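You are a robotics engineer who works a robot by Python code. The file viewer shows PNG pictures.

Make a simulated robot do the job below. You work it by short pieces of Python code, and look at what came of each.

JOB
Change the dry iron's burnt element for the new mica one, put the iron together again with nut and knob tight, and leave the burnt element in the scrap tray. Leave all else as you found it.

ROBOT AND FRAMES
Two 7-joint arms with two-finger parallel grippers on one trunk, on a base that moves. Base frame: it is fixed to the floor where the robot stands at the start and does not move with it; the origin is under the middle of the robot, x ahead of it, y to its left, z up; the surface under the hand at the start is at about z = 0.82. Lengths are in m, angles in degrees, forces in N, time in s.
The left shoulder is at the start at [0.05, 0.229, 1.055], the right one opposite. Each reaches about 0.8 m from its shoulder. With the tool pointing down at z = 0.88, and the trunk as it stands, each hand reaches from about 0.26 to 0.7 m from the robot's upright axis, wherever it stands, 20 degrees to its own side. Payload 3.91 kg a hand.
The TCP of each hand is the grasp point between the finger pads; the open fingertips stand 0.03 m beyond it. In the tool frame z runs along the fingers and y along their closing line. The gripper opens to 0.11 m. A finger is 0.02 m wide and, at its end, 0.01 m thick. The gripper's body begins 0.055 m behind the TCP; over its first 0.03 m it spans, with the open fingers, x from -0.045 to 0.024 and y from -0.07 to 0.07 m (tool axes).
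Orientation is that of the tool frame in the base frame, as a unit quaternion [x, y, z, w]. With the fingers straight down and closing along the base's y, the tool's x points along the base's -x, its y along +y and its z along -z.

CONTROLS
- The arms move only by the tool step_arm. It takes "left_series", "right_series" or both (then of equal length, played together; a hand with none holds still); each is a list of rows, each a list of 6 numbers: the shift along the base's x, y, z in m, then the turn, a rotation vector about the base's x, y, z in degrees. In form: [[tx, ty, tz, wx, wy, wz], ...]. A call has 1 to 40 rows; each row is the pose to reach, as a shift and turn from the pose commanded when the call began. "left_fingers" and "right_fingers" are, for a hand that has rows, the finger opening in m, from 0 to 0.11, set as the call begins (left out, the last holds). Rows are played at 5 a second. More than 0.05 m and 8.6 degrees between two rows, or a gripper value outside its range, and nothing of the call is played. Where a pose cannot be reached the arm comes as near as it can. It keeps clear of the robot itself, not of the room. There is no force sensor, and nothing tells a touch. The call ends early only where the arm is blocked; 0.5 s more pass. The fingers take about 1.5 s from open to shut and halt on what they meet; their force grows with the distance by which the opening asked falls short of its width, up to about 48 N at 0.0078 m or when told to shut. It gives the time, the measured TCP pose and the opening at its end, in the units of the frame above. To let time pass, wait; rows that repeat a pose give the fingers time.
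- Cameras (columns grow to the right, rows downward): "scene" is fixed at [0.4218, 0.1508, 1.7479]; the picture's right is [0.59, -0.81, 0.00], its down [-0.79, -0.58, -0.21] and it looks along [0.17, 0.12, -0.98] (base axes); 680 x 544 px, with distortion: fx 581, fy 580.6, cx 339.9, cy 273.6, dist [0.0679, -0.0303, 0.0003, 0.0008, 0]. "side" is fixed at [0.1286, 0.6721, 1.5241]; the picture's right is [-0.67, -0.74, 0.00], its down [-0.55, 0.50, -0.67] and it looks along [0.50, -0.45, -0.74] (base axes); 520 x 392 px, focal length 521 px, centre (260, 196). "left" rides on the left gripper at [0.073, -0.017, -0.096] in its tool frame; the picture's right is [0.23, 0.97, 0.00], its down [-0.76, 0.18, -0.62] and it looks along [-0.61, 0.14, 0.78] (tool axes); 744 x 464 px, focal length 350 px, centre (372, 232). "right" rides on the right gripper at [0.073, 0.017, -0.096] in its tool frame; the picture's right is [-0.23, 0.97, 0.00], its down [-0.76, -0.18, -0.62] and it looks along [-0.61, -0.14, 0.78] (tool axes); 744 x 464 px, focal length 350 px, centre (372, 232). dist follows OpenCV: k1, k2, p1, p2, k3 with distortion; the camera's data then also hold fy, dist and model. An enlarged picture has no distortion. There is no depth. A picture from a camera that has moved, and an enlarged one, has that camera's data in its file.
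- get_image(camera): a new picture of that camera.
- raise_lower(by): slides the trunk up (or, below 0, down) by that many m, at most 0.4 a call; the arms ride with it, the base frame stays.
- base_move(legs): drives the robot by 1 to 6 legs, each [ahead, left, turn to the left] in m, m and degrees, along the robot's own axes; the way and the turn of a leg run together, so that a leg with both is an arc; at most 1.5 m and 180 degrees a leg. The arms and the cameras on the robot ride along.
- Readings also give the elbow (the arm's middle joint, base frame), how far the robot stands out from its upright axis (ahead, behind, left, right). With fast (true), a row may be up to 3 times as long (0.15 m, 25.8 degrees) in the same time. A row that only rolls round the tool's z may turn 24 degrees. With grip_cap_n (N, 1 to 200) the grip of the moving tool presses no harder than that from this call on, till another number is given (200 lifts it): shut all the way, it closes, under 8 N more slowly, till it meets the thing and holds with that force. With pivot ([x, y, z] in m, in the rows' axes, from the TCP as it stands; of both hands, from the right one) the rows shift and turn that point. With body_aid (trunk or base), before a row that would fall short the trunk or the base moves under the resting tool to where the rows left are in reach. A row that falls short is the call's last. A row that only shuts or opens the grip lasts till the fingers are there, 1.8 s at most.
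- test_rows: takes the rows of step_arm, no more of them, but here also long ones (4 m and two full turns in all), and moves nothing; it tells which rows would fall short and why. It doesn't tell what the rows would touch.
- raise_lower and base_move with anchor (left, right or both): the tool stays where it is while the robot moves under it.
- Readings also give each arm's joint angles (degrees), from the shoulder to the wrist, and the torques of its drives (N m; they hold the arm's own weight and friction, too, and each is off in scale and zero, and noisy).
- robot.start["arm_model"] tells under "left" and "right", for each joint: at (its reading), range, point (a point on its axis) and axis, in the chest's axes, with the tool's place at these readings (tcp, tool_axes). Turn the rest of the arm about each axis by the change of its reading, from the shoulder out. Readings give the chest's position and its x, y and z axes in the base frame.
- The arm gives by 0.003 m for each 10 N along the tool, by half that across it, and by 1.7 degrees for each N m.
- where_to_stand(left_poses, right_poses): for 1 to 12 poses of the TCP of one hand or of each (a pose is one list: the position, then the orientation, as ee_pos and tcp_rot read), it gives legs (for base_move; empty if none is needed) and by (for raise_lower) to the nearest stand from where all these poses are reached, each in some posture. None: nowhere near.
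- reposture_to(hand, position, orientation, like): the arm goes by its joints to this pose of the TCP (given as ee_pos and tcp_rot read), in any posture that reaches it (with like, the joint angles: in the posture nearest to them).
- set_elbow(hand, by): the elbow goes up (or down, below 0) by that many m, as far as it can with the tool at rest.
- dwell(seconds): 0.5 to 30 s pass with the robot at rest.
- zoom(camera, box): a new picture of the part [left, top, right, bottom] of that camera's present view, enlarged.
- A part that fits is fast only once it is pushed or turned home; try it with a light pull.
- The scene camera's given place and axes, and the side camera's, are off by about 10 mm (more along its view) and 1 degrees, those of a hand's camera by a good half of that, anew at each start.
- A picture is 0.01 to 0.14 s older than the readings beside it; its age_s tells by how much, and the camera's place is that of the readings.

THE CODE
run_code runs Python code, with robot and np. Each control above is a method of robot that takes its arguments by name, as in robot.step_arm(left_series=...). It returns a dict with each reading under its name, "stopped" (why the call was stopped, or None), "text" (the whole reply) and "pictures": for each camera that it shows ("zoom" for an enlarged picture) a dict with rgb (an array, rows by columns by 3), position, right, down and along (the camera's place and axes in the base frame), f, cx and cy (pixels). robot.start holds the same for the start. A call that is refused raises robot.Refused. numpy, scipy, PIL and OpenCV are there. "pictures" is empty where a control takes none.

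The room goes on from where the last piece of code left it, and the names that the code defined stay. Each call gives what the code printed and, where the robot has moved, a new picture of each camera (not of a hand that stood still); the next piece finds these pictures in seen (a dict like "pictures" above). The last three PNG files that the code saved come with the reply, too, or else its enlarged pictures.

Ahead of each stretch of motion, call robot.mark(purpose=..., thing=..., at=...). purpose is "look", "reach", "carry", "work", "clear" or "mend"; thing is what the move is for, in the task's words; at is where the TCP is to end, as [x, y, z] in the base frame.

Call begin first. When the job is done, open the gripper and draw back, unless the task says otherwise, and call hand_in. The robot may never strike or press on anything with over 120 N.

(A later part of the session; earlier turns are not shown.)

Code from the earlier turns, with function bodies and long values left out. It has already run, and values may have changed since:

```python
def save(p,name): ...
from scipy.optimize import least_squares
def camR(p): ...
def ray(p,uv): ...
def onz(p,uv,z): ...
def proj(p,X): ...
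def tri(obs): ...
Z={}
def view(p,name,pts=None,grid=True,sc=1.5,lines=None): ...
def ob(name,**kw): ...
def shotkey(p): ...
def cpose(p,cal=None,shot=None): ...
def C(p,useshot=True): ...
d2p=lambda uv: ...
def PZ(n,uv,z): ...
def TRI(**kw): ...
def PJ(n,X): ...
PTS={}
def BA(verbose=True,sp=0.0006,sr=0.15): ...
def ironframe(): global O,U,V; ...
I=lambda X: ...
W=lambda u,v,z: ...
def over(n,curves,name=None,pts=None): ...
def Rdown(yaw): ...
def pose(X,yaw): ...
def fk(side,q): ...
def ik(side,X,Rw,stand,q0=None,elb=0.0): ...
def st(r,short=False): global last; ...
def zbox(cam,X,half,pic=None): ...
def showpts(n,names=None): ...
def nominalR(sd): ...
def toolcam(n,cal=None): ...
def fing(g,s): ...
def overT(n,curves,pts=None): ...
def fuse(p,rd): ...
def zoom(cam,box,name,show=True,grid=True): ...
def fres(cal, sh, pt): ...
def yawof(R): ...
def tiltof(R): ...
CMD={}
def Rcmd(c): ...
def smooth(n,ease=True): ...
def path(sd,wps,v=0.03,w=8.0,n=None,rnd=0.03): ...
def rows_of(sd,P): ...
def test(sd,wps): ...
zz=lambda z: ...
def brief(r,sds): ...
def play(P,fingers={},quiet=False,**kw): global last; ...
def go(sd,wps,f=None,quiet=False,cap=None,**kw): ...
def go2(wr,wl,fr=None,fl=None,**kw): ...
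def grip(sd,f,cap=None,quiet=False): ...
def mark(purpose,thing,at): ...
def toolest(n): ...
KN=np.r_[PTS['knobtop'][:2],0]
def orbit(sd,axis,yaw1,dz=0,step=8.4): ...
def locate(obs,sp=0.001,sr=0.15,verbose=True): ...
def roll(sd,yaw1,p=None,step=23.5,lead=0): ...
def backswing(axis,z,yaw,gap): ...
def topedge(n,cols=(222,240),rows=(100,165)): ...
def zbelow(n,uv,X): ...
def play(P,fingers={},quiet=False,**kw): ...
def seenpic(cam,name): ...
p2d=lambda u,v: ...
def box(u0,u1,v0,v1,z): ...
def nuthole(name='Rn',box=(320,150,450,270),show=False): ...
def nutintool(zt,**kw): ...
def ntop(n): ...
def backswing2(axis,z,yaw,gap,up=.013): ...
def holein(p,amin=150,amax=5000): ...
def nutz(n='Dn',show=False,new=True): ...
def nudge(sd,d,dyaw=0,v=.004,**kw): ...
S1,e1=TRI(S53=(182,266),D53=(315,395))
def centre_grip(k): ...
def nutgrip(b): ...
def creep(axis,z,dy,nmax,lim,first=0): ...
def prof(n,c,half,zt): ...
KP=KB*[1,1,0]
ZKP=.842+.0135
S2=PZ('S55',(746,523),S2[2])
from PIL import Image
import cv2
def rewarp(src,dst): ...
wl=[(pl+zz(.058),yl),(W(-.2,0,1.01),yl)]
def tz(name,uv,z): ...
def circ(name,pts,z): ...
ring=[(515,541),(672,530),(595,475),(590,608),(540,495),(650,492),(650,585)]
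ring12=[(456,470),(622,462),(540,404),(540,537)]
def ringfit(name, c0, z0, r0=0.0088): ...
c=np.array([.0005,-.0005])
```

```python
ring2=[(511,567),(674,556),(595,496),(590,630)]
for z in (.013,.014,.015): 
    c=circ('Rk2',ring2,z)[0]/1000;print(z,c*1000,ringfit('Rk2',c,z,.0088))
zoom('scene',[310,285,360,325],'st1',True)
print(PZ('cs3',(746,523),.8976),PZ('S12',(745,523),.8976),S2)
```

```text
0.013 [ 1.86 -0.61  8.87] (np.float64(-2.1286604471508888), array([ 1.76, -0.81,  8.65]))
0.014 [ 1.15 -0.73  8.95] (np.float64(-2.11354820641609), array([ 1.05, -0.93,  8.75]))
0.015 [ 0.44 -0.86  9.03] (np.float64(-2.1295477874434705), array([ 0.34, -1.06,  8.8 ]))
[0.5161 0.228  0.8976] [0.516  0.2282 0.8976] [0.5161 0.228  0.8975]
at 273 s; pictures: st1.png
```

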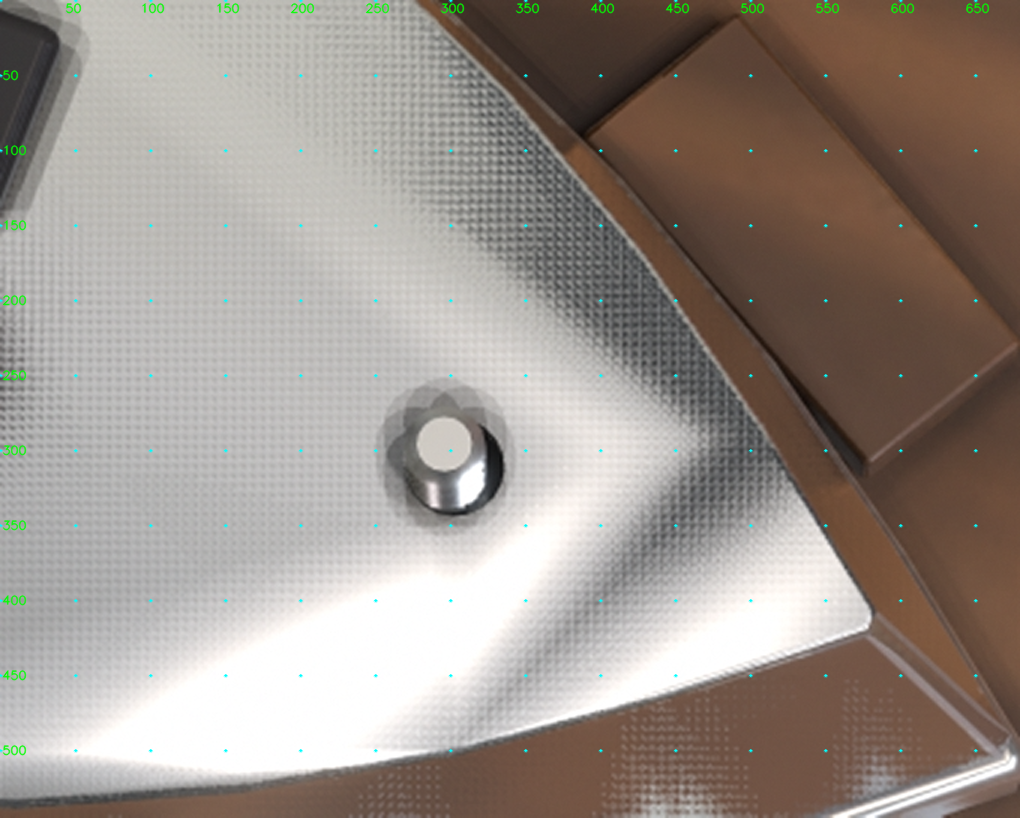

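```python
grip('right',0,cap=200)
zoom('right',[220,60,525,250],'Rk3',True)
for z in (.0135,.0145): print(z,ringfit('Rk3',[.0007,-.0002],z,.0088))
wr=[(KP+zz(.948),274),(np.r_[S2[:2],.948],290),(np.r_[S2[:2],.940],290)]
test('right',wr)
```

```text
right t 274.2 pos [0.6013, 0.1294, 0.856] err mm [ 2.1 -0.7  0.5] yaw 268.0 err -0.1 tilt [-0.16  0.  ] gap 0.0265 
   q [77.2, 30.4, -94.2, 116.0, 75.5, -85.4, -156.9] tq [9.75, 0.13, 4.27, 1.48, -0.17, 0.15, 0.11] chest z 1.1383
0.0135 (np.float64(-2.4150246217464995), array([1.3, 0.1, 8.7]))
0.0145 (np.float64(-2.43221360956205), array([0.6, 0. , 8.8]))
every row is in reach
at 274 s; pictures: scene, right, side, Rk3.png
```

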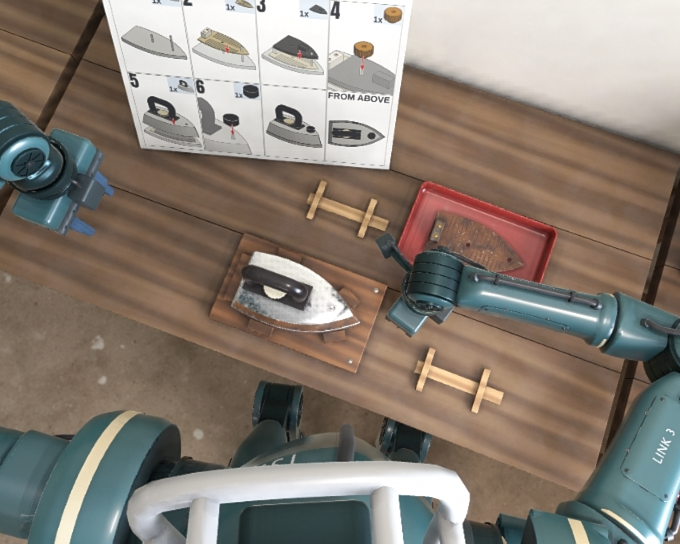

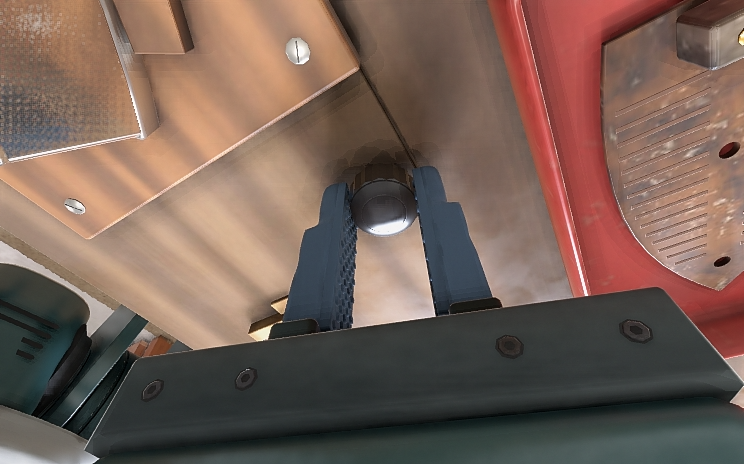

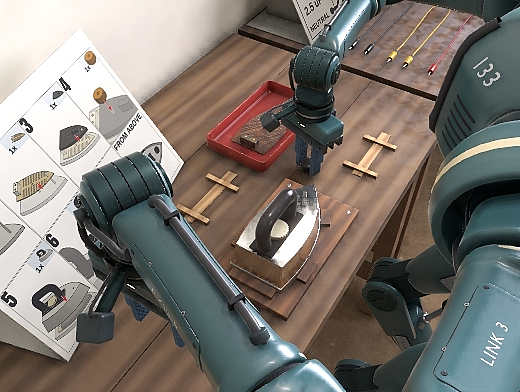

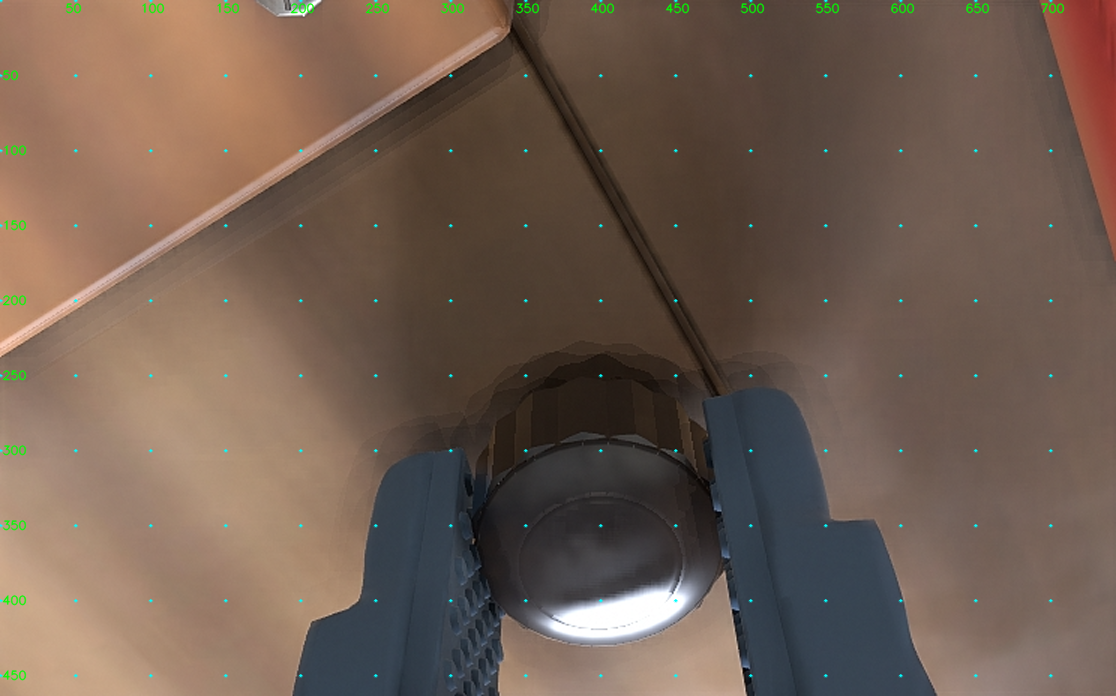

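```python
tx=np.array([-np.cos(np.radians(290)),-np.sin(np.radians(290))])
KT=S2[:2]-.0006*tx
mark('carry','knob',np.r_[KT,.9225])
wr=[(KP+zz(.950),272),(np.r_[KT,.950],290),(np.r_[KT,.940],290)]
go('right',wr,v=.025,rnd=.03)
zoom('right',[220,60,525,250],'Rk4',True)
zoom('side',[275,160,345,220],'Dk4',True)
```

```text
right t 276.8 pos [0.5154, 0.2278, 0.9397] err mm [-0.9  0.4 -0.3] yaw 290.0 err 0.1 tilt [0.07 0.09] gap 0.0265 
   q [86.0, 6.6, -88.2, 108.0, 86.6, -92.5, -164.4] tq [9.61, -0.17, 4.91, 0.5, -0.24, 0.19, 0.09] chest z 1.1382
at 277 s; pictures: scene, right, side, Rk4.png, Dk4.png
```

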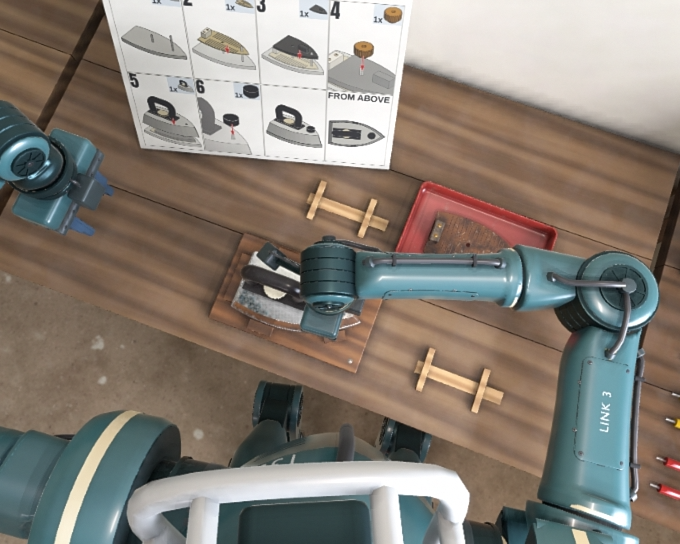

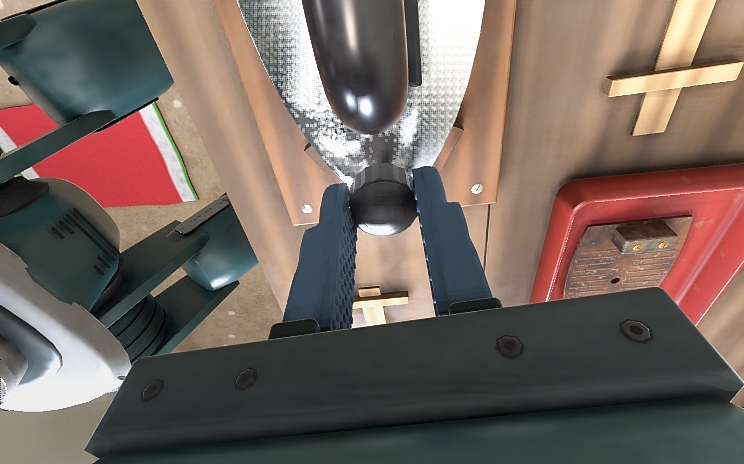

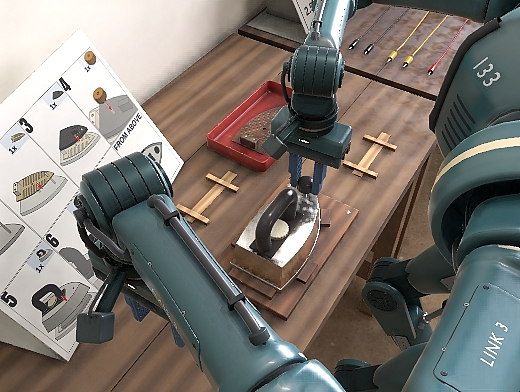

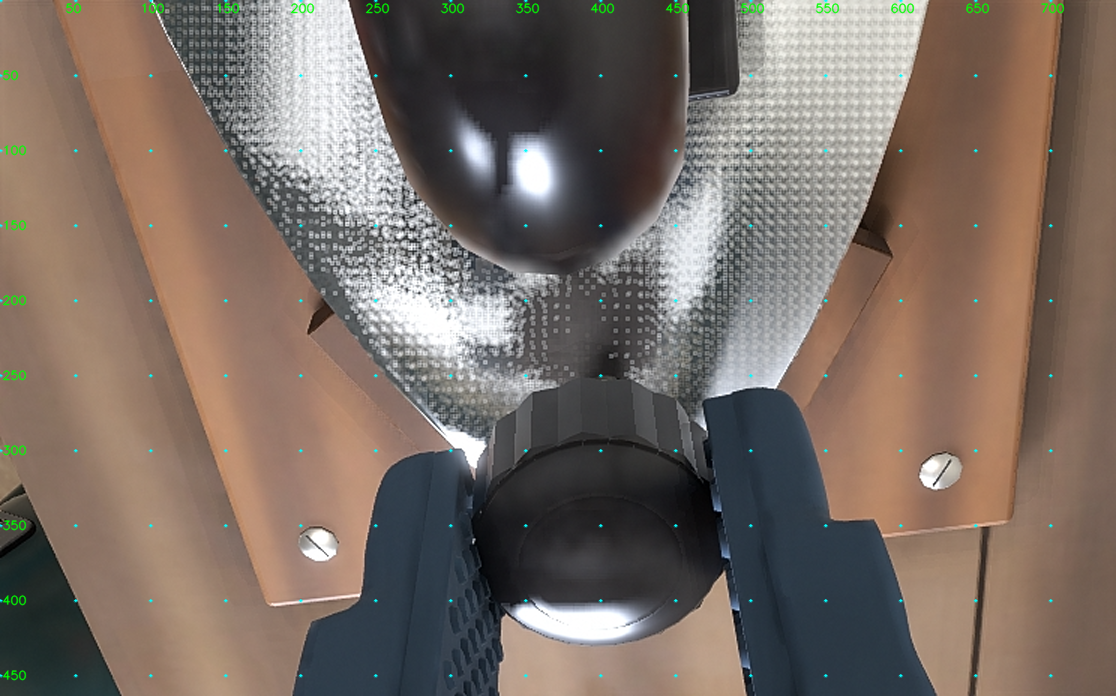

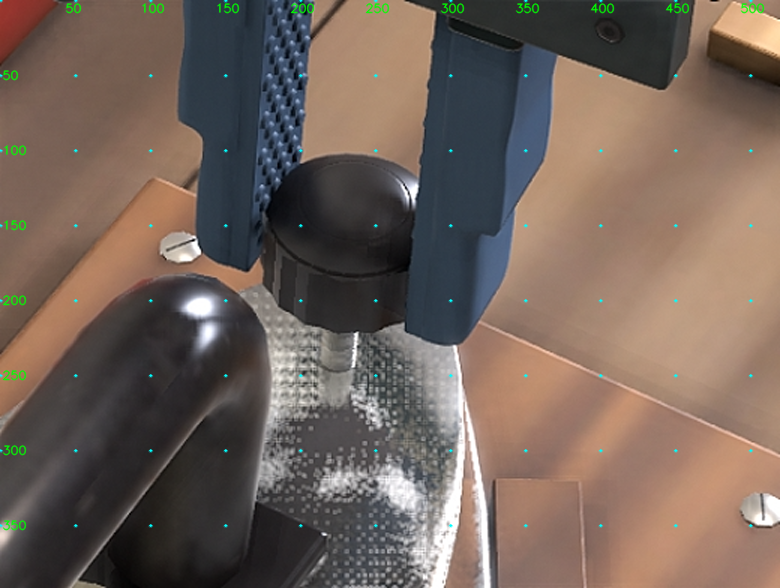

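```python
for k in ['sN','sF','bFR','bNR']: print(k,PTS[k],PJ('Rk4',PTS[k]))
t,R=locate({'Rk4':{'sN':(318,544),'sF':(941,470)}})
print(ringfit('Rk4',[.0006,0],.0145,.0088))
kb=t+R@np.array([.0006,0,.0363]);print('knob bottom',kb,'vs stud',(kb-S2)*1000)
print('side proj of top',PJ('Dk4',t+R@np.array([.0006,0,.0143])),'stud',PJ('Dk4',np.r_[S2[:2],.884]))
print(PZ('Dk4',(355,201),t[2]-.0143))
```

```text
sN [0.4716 0.1612 0.8318] [318.5671 539.8771]
sF [0.5873 0.193  0.8318] [939.3733 466.6887]
bFR [0.605  0.1829 0.8303] [1009.2597  517.1083]
bNR [0.4617 0.1436 0.8305] [269.7358 601.3567]
tool [0.515  0.2278 0.9392] yaw -69.91 [0.0205 0.133 ] res [ 0.3 -0.3 -0.3  0.1] vs cmd [-1.4  0.4 -0.8]
(np.float64(-1.6737606402901715), array([ 0.6, -0.1,  8.8]))
Traceback (most recent call last):
  File "code113", line 4, in <module>
    kb=t+R@np.array([.0006,0,.0363]);print('knob bottom',kb,'vs stud',(kb-S2)*1000)
         ~^~~~~~~~~~~~~~~~~~~~~~~~~~
ValueError: matmul: Input operand 0 does not have enough dimensions (has 0, gufunc core with signature (n?,k),(k,m?)->(n?,m?) requires 1)
at 277 s; pictures: none, as the robot has not moved
```

```python
kb=t+R.apply([.0006,0,.0363]);print('knob bottom',kb,'vs stud',(kb-S2)*1000)
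print('side proj of top',PJ('Dk4',t+R.apply([.0006,0,.0143])),'stud',PJ('Dk4',np.r_[S2[:2],.884]))
print(PZ('Dk4',(355,201),t[2]-.0143))
```

```text
knob bottom [0.5148 0.2285 0.9029] vs stud [-1.3449  0.4664  5.3788]
side proj of top [357.0737 199.0226] stud [338.1511 362.1997]
[0.5147 0.229  0.9249]
at 277 s; pictures: none, as the robot has not moved
```

```python
nudge('right',[.001,-.0004,-.0035],v=.003)
zoom('right',[220,60,525,250],'Rk5',True)
zoom('side',[275,160,345,220],'Dk5',True)
```

```text
right t 277.6 pos [0.517, 0.228, 0.9346] err mm [-0.3  1.  -1.9] yaw 290.0 err -0.0 tilt [0.07 0.09] gap 0.0265 
   q [85.6, 6.9, -88.5, 107.9, 86.2, -92.2, -164.7] tq [10.51, 0.28, 4.89, 0.37, -0.08, 0.07, 0.12] chest z 1.1382
at 278 s; pictures: scene, right, side, Rk5.png, Dk5.png
```

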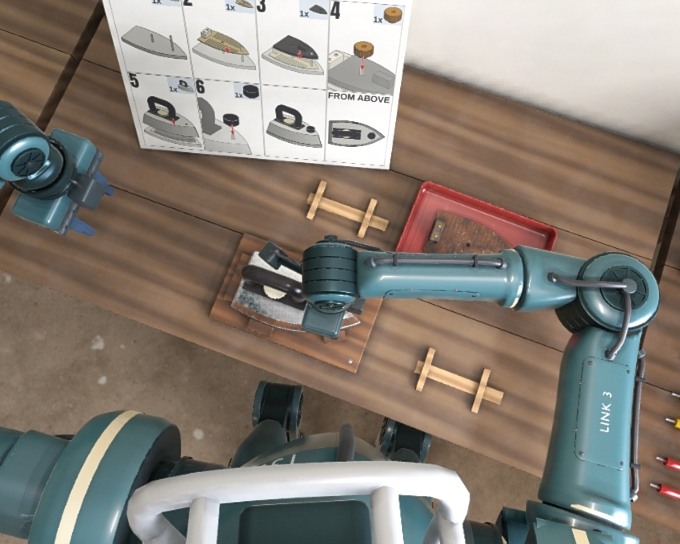

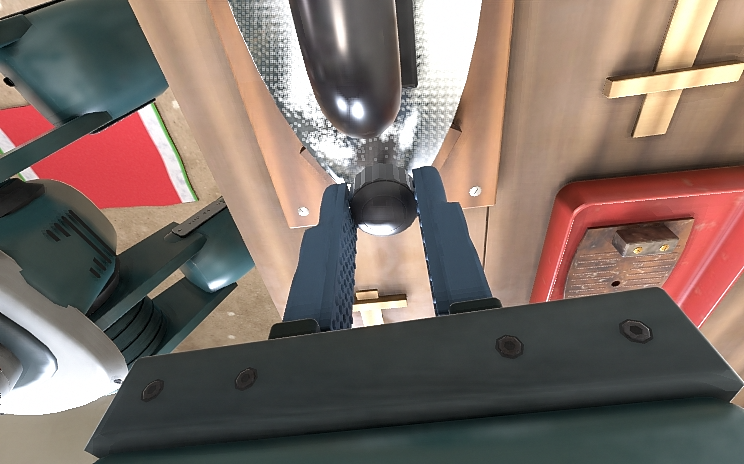

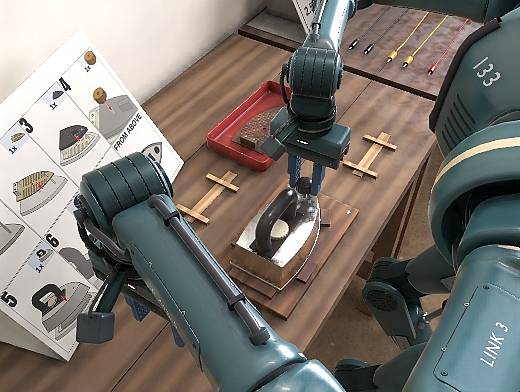

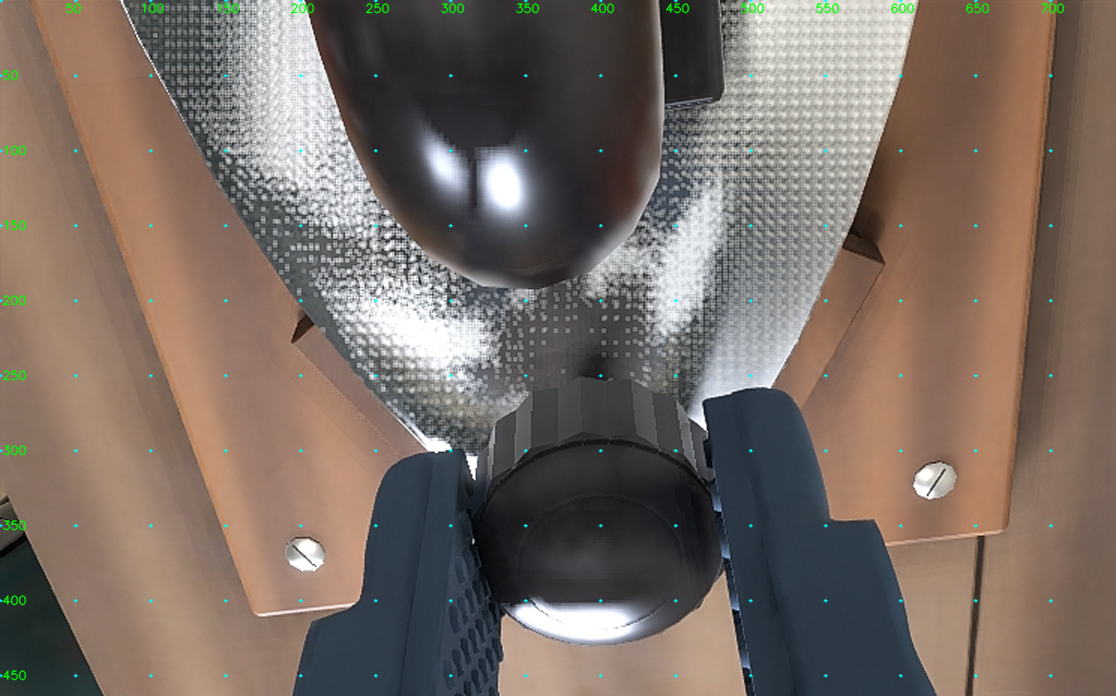

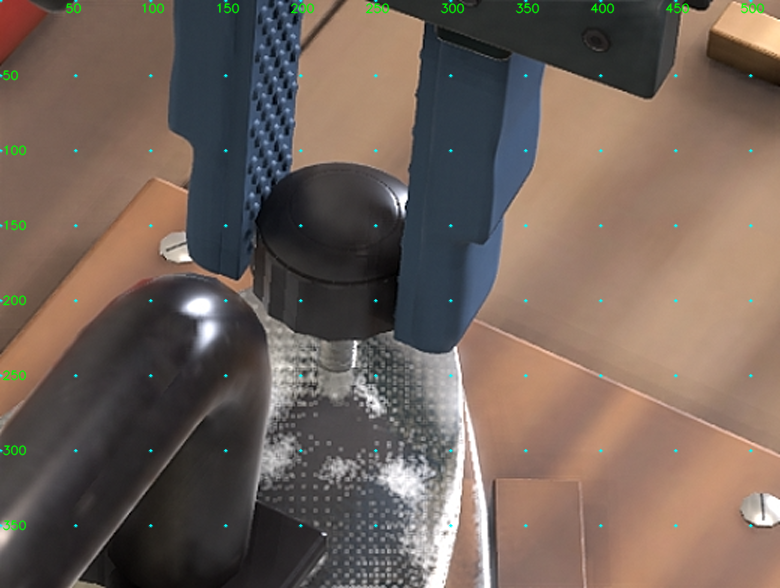

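```python
t,R=locate({'Rk5':{'sN':(305,553),'sF':(935,480)}})
kb=t+R.apply([.0006,0,.0363]);print('knob bottom',kb,'vs stud',(kb-S2)*1000)
print(PZ('Dk5',(344,209),t[2]-.0143), PZ('Dk5',(338,361),.884))
```

```text
tool [0.517  0.2277 0.9353] yaw -69.95 [0.0291 0.1193] res [ 0.   0.4 -0.  -0.4] vs cmd [-0.3  0.7 -1.2]
knob bottom [0.5168 0.2284 0.899 ] vs stud [0.7168 0.369  1.4501]
[0.5171 0.2287 0.921 ] [0.5163 0.2278 0.884 ]
at 278 s; pictures: none, as the robot has not moved
```

```python
p=CMD['right']['p']+[-.0006,-.0003,0]
go('right',[(p+zz(-.001),290),(np.r_[p[:2],.9235],290)],v=.002,rnd=0)
zoom('right',[220,60,525,250],'Rk6',True)
zoom('side',[275,160,345,220],'Dk6',True)
print(topedge('Dk6'),ringfit('Rk6',[.0006,0],.0145,.0088))
```

```text
right t 279.7 pos [0.5168, 0.2258, 0.9255] err mm [ 0.1 -0.9  2. ] yaw 290.0 err 0.0 tilt [-0.12  0.23] gap 0.0265 
   q [84.6, 7.0, -89.6, 108.1, 84.8, -91.3, -164.7] tq [8.17, 0.74, 2.91, -0.05, -0.3, -0.28, 0.18] chest z 1.1383
206.32783018867923 (np.float64(-1.811604569977546), array([ 0.7, -0.1,  8.8]))
at 280 s; pictures: scene, right, side, Rk6.png, Dk6.png
```

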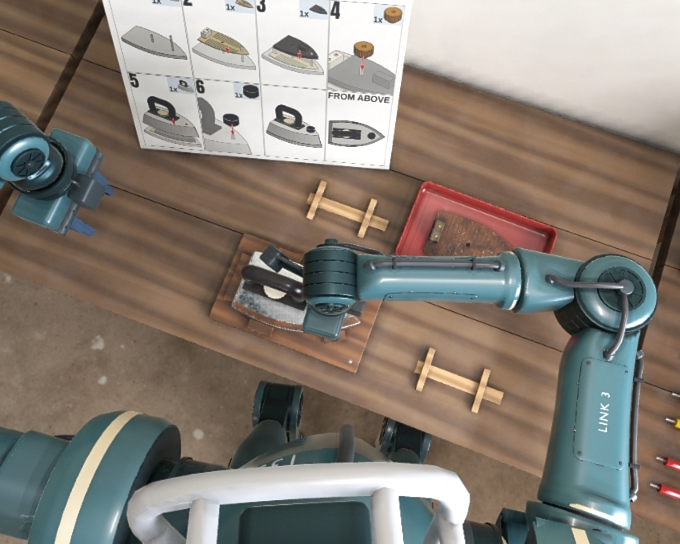

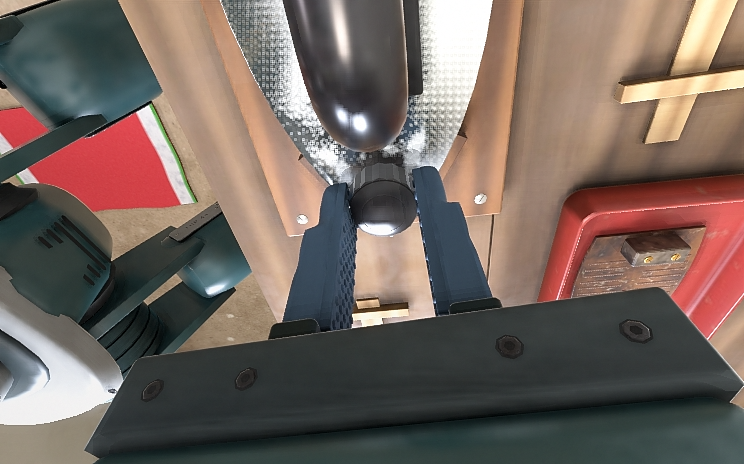

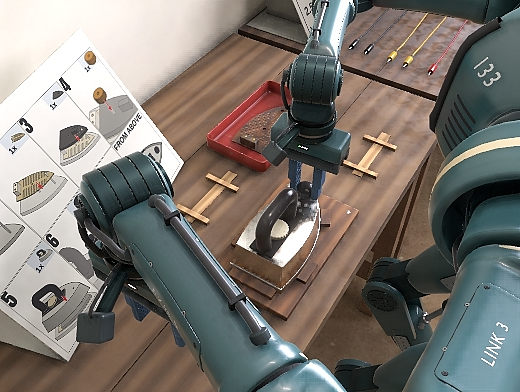

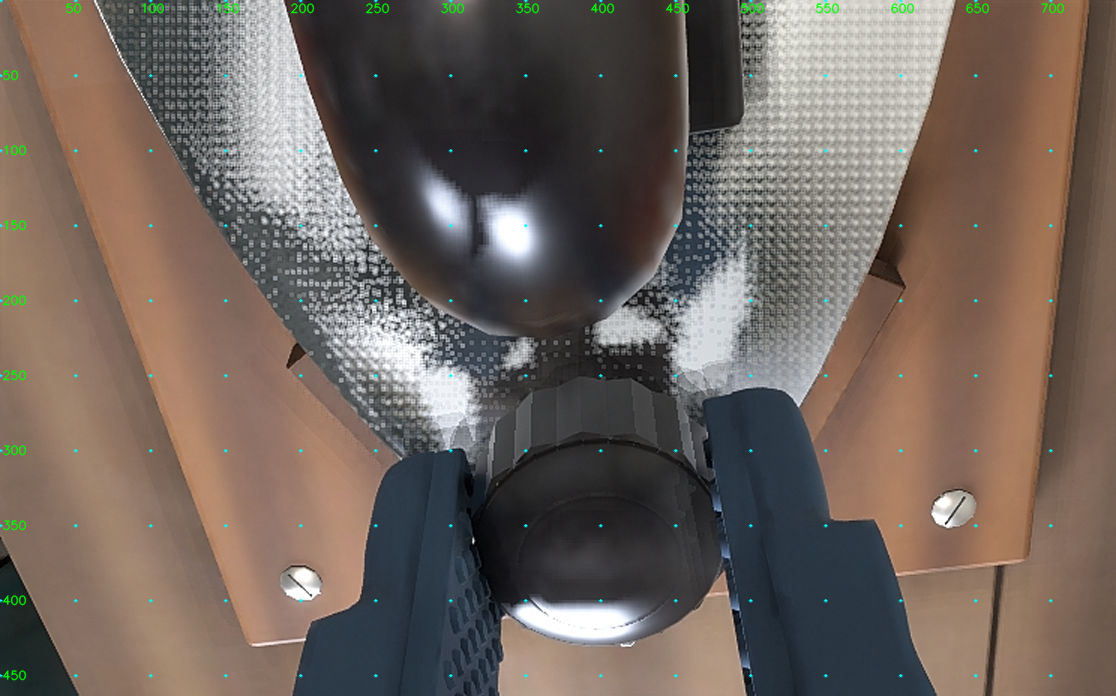

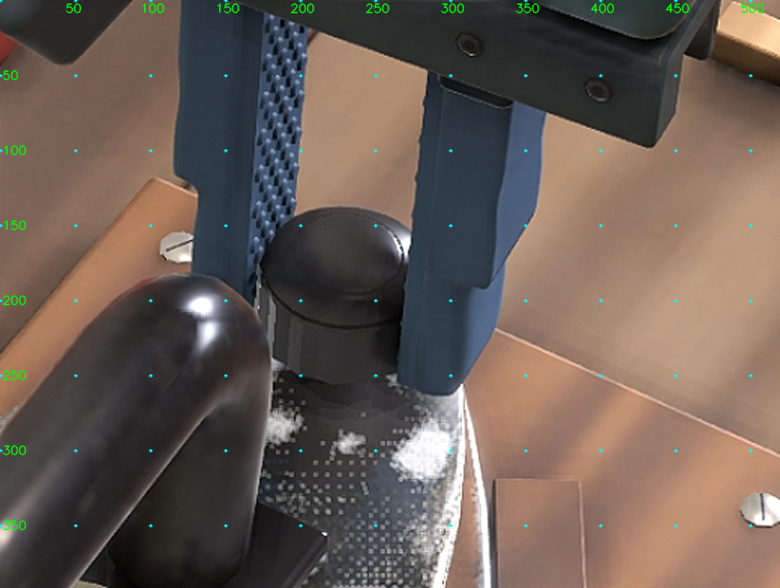

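```python
t,R=locate({'Rk6':{'sN':(301,582),'sF':(954,508)}})
kb=t+R.apply([.0006,0,.0363]);print('knob bottom',kb,'vs stud',(kb-S2)*1000)
print(CMD['right'],KN,S1)
```

```text
tool [0.5164 0.2269 0.925 ] yaw -69.88 [-0.1033  0.1978] res [ 0.   0.   0.1 -0.2] vs cmd [-0.4  0.1  1.5]
knob bottom [0.5161 0.2276 0.8887] vs stud [-0.0429 -0.4431 -8.7733]
{'p': array([0.5167, 0.2267, 0.9235]), 'yaw': 290.0, 'tilt': array([0., 0., 0.])} [0.5156 0.2272 0.    ] [0.4972 0.2955 0.8699]
at 280 s; pictures: none, as the robot has not moved
```

```python
AX=np.array([.5162,.2276])
mark('work','knob',np.r_[AX,.923])
play({'right':roll('right',-43,np.r_[AX,.923],step=18)})
zoom('side',[275,160,345,220],'Dk7',True)
print(topedge('Dk7'))
```

```text
right t 284.1 pos [0.5171, 0.2276, 0.9248] err mm [0.9 0.  1.8] yaw -43.0 err 0.1 tilt [0.15 0.06] gap 0.0265 
   q [73.6, 5.9, -80.6, 107.9, 76.4, -102.2, 166.5] tq [8.65, -0.37, 3.62, 1.1, -0.17, -0.44, 0.18] chest z 1.1409
210.17161440960643
at 284 s; pictures: scene, right, side, Dk7.png
```

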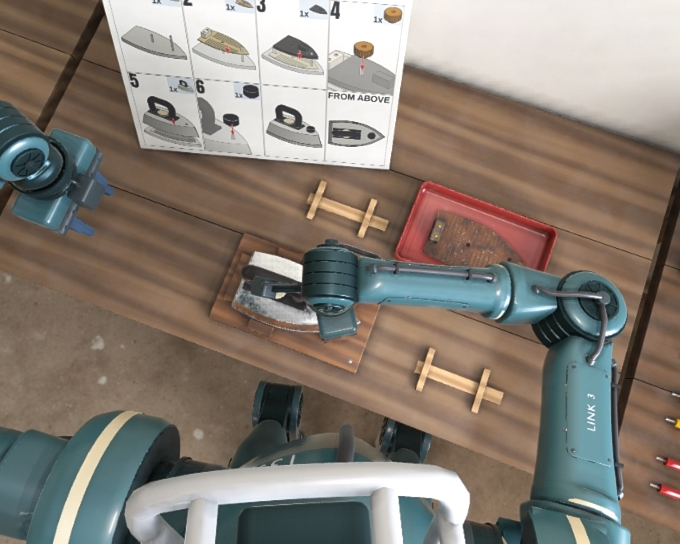

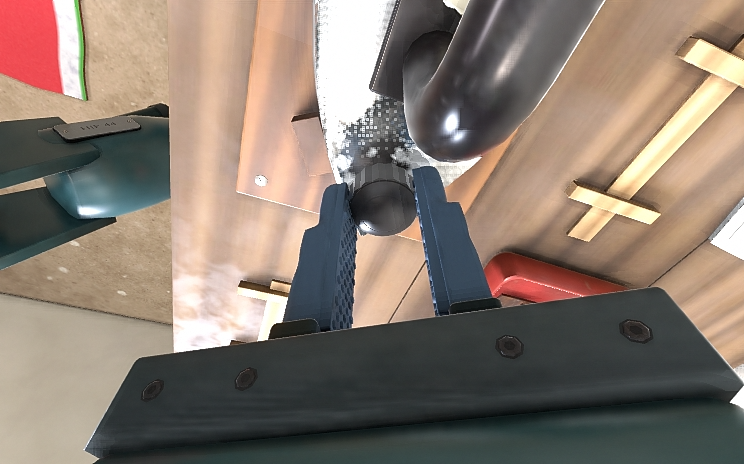

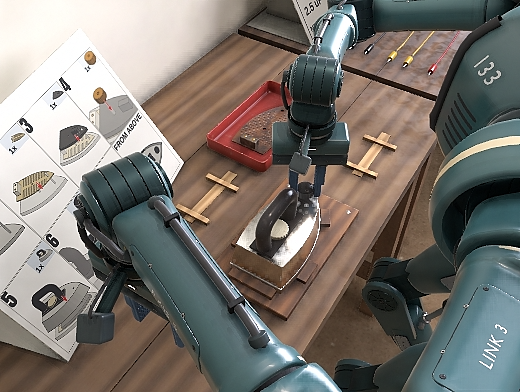

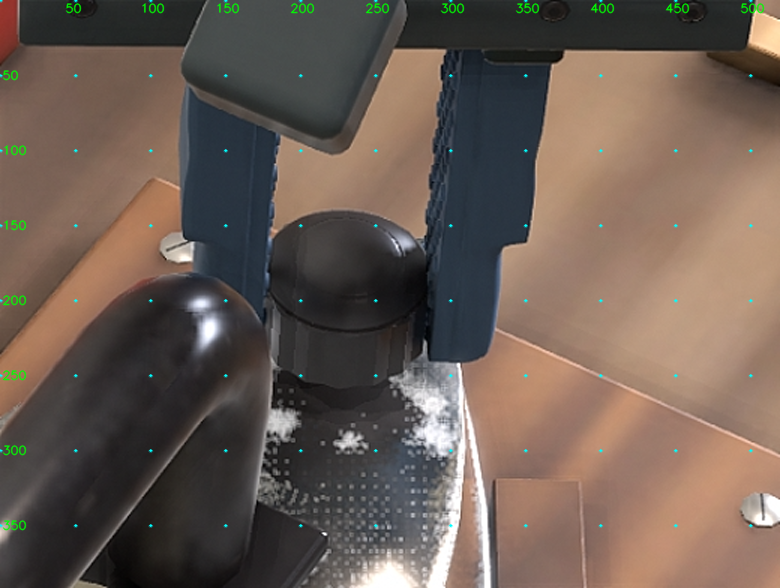

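```python
z=.9225
for i in range(2):
    backswing(AX,z,290,.038)
    grip('right',0,quiet=True)
    z-=.0009
    r=play({'right':roll('right',-43,np.r_[AX,z],step=18)})
    zoom('side',[275,160,345,220],'Dk8',i==1)
    print(i,topedge('Dk8'))
```

```text
right t 293.4 pos [0.5167, 0.2257, 0.922] err mm [ 0.5 -1.9  0.4] yaw -43.0 err -0.1 tilt [0.4  0.09] gap 0.0268 
   q [73.4, 6.1, -80.9, 107.9, 75.9, -101.8, 166.5] tq [9.61, -1.35, 4.79, 0.76, -0.66, 0.26, 0.24] chest z 1.1404
0 213.77325581395348
right t 302.3 pos [0.5167, 0.2274, 0.9208] err mm [ 0.5 -0.2  0.1] yaw -43.0 err -0.1 tilt [ 0.32 -0.13] gap 0.0267 
   q [73.5, 5.8, -81.0, 107.8, 76.1, -102.0, 166.7] tq [9.38, -2.28, 4.31, 1.16, -0.22, 0.16, 0.09] chest z 1.1397
1 217.10835095137418
at 302 s; pictures: scene, right, side, Dk8.png
```

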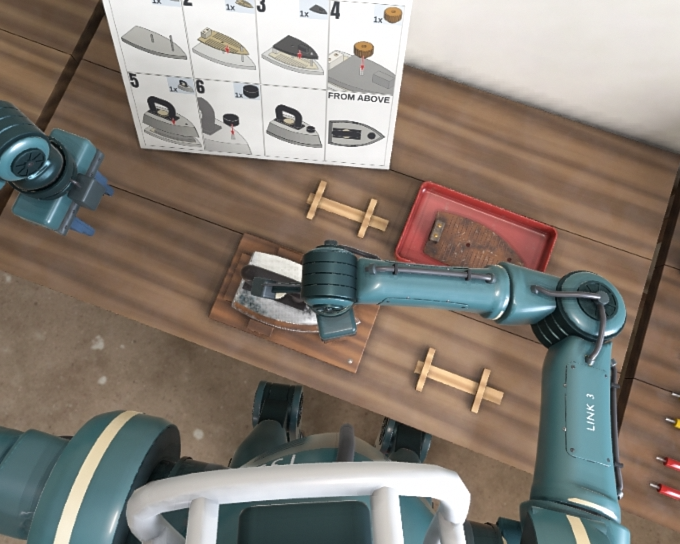

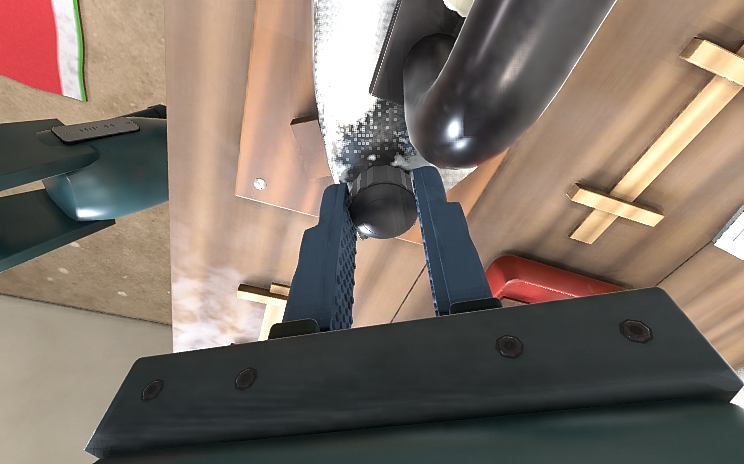

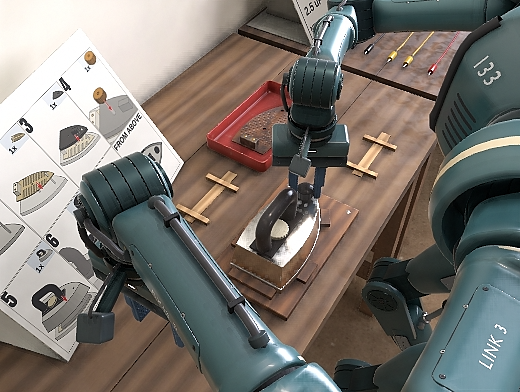

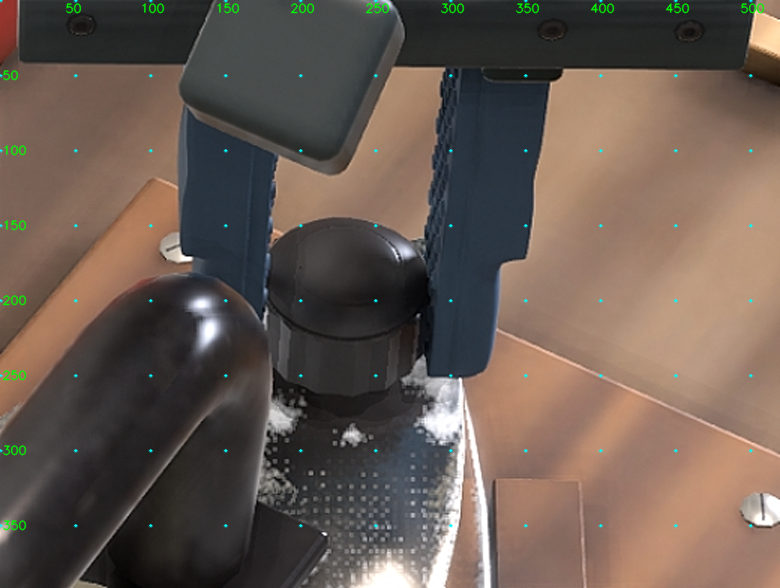

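```python
backswing(AX,z,290,.038)
grip('right',0,quiet=True)
z-=.0009
r=play({'right':roll('right',-43,np.r_[AX,z],step=18)})
zoom('side',[275,160,345,220],'Dk9',True)
print(topedge('Dk9'))
```

```text
right t 312.0 pos [0.5172, 0.2272, 0.9197] err mm [ 1.  -0.4 -0.1] yaw -43.0 err -0.2 tilt [0.4  0.09] gap 0.0268 
   q [71.5, 6.0, -80.5, 107.9, 74.0, -102.7, 166.1] tq [10.66, -2.79, 4.71, 2.09, -0.17, 0.15, 0.02] chest z 1.1454
220.7160471765547
at 312 s; pictures: scene, side, Dk9.png
```

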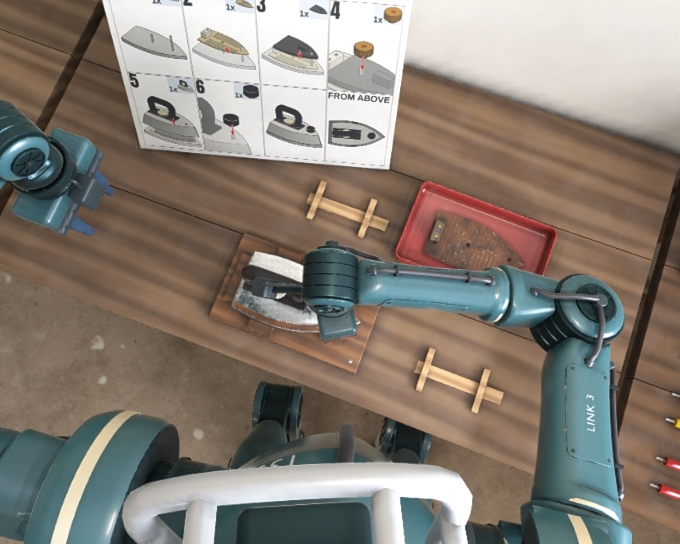

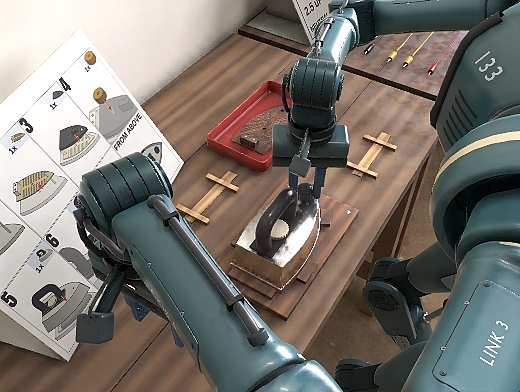

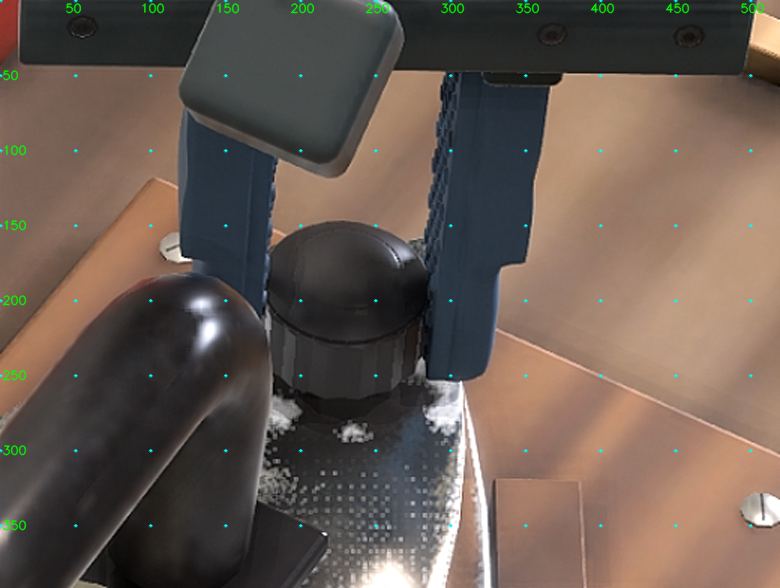

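```python
backswing(AX,z,200,.038)
grip('right',0,quiet=True)
z-=.0004
tot=creep(AX,z,25,7,.42,first=75)
print('total',1332+tot)
zoom('side',[275,160,345,220],'Dk10',True)
print(topedge('Dk10'))
```

```text
75 yaw 125.0 err -0.1 tq7 0.19 gap 0.0268
100 yaw 100.0 err 0.2 tq7 0.27 gap 0.0268
125 yaw 75.0 err 0.1 tq7 0.45 gap 0.0268
total 1457
222.10975609756096
at 321 s; pictures: scene, right, side, Dk10.png
```

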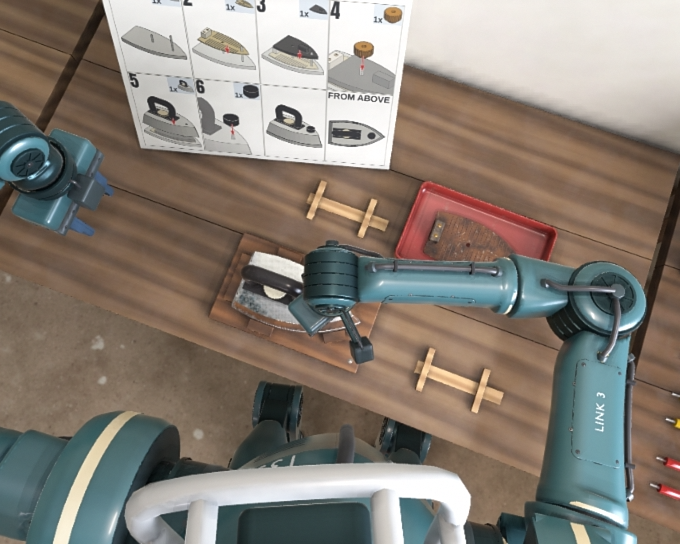

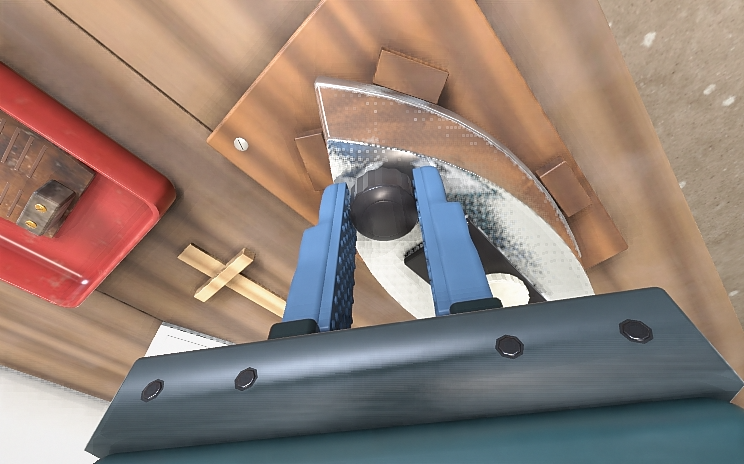

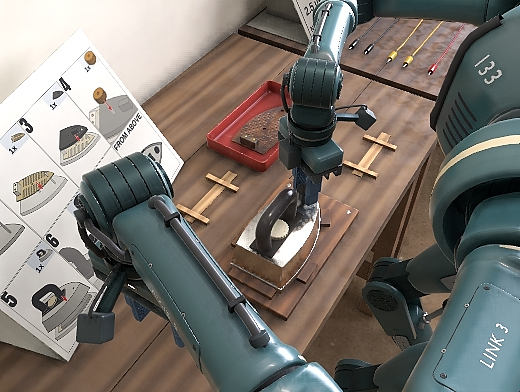

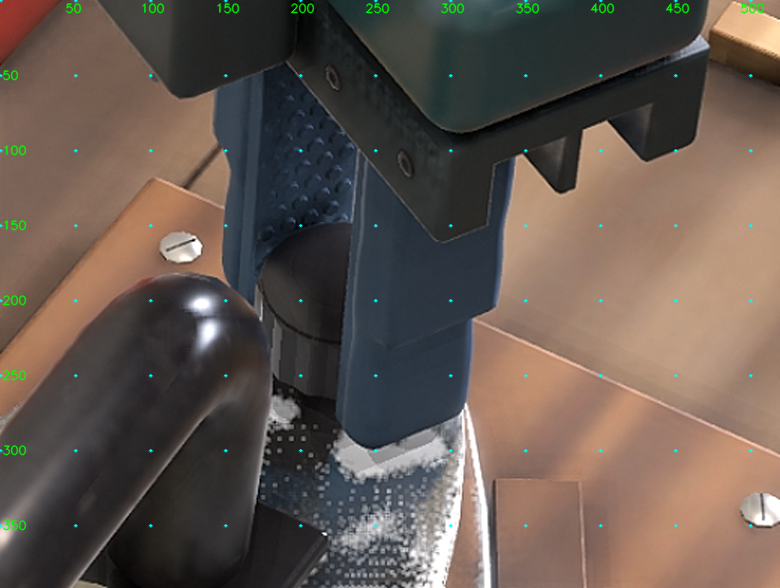

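```python
T=[]
for i in range(8):
    r=robot.get_image(camera='side')
    T.append(r.get('right_joint torques',[None]*7)[6])
print(T,[k for k in r if k!='pictures'][:12])
```

```text
[None, None, None, None, None, None, None, None] ['stopped', 'text', 'taken']
at 321 s; pictures: none, as the robot has not moved
```

```python
zoom('right',[220,60,525,250],'Rk10',False)
tot+=creep(AX,z,25,1,.42)
zoom('right',[220,60,525,250],'Rk11',False)
Image.fromarray(np.hstack([Z['Rk10']['rgb'][200:464,270:530],Z['Rk11']['rgb'][200:464,270:530]])).resize((1300,660),Image.BICUBIC).save('slip.png')
```

```text
25 yaw 50.0 err 0.2 tq7 0.5 gap 0.0268
at 322 s; pictures: scene, right, side, slip.png
```

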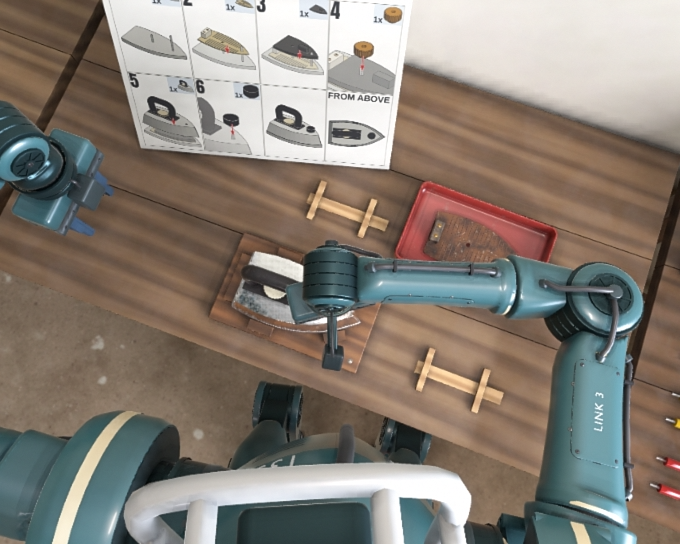

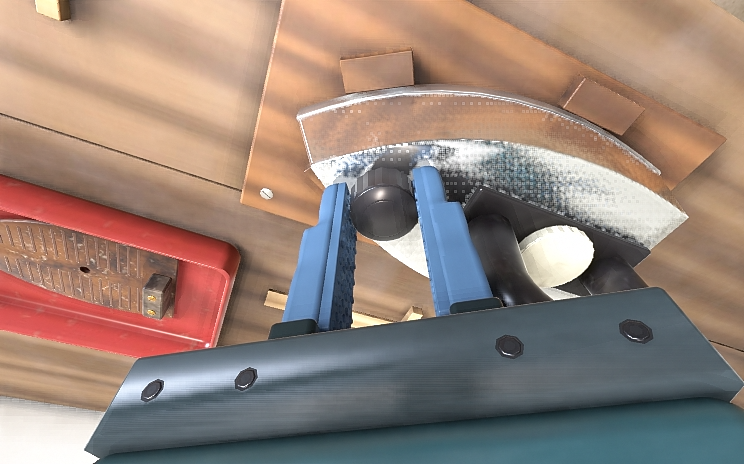

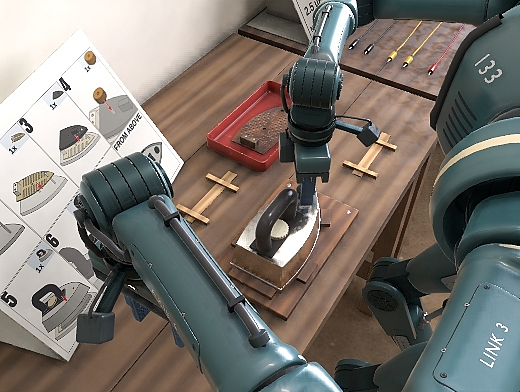

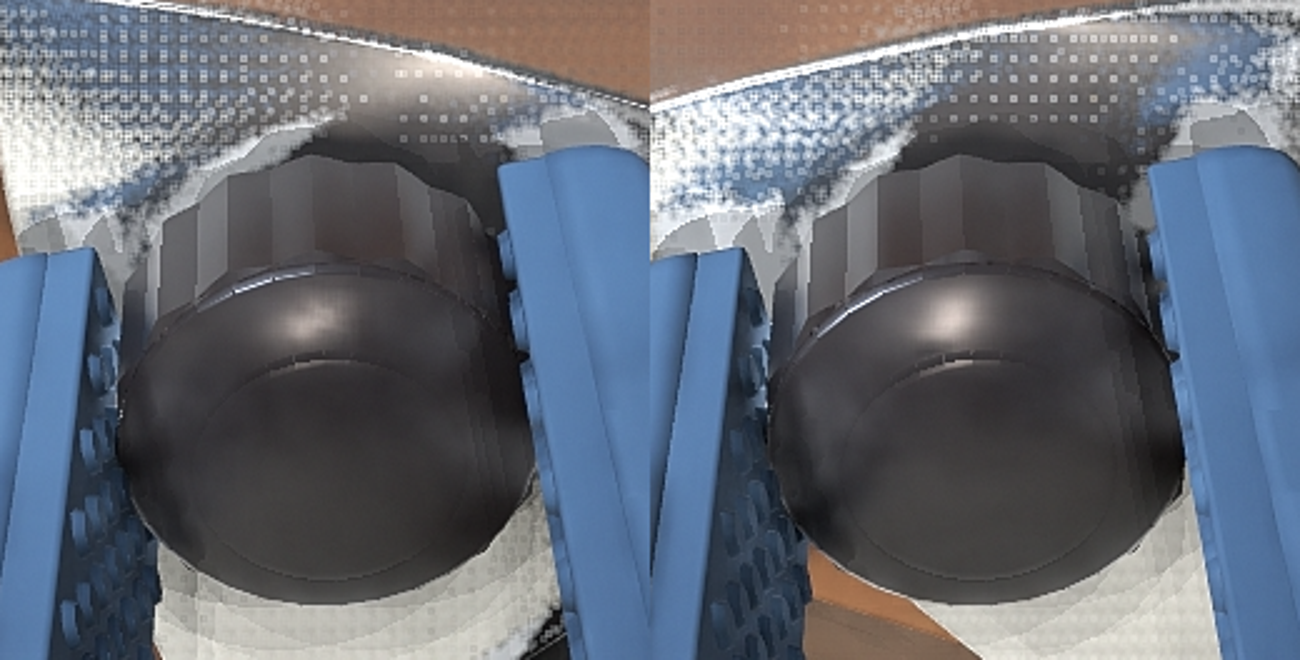

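```python
wr=[(np.r_[AX,1.01],50),(W(.35,-.05,1.03),20)]
test('right',wr)
mark('clear','knob',wr[-1][0])
grip('right',.04,quiet=True)
go('right',wr,v=.035,rnd=.02)
zoom('side',[275,160,345,220],'Dk12',True);print(topedge('Dk12'))
zoom('scene',[222,235,372,345],'cs4',True)
zoom('side',[170,70,410,320],'Dfin',True)
```

```text
right hand would fall short: row 2 (row 2: joint 4 at its end (1 is at the shoulder); short by 0.012 m and 2.0 degrees; the last pose is in reach with the trunk moved by -0.05 m; with body_aid the robot looks for a place from which the rows are in reach)
right t 324.9 pos [0.5264, 0.0214, 1.0296] err mm [ 3.3  8.3 -0.4] yaw 20.0 err 0.9 tilt [-0.02  0.11] gap 0.0401 
   q [94.0, 44.5, -73.1, 143.8, 107.9, -99.1, 104.8] tq [6.73, -0.08, 2.75, -2.67, -0.12, -0.01, 0.04] chest z 1.1432
{'right hand out of reach, approached as far as the arm can': 'row 11 (row 11: joint 4 at its end (1 is at the shoulder); short by 0.007 m and 1.0 degrees)'}
Traceback (most recent call last):
  File "code125", line 5, in <module>
    go('right',wr,v=.035,rnd=.02)
    ~~^^^^^^^^^^^^^^^^^^^^^^^^^^^
  File "code23", line 20, in go
    return play({sd:path(sd,wps,**kw)},{} if f is None else {sd:f},quiet,**({} if cap is None else dict(grip_cap_n=cap)))
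  File "code40", line 6, in play
    if bad: print({k:r[k] for k in bad}); raise RuntimeError('fell short')
                                          ^^^^^^^^^^^^^^^^^^^^^^^^^^^^^^^^
RuntimeError: fell short
at 325 s; pictures: scene, right, side
```

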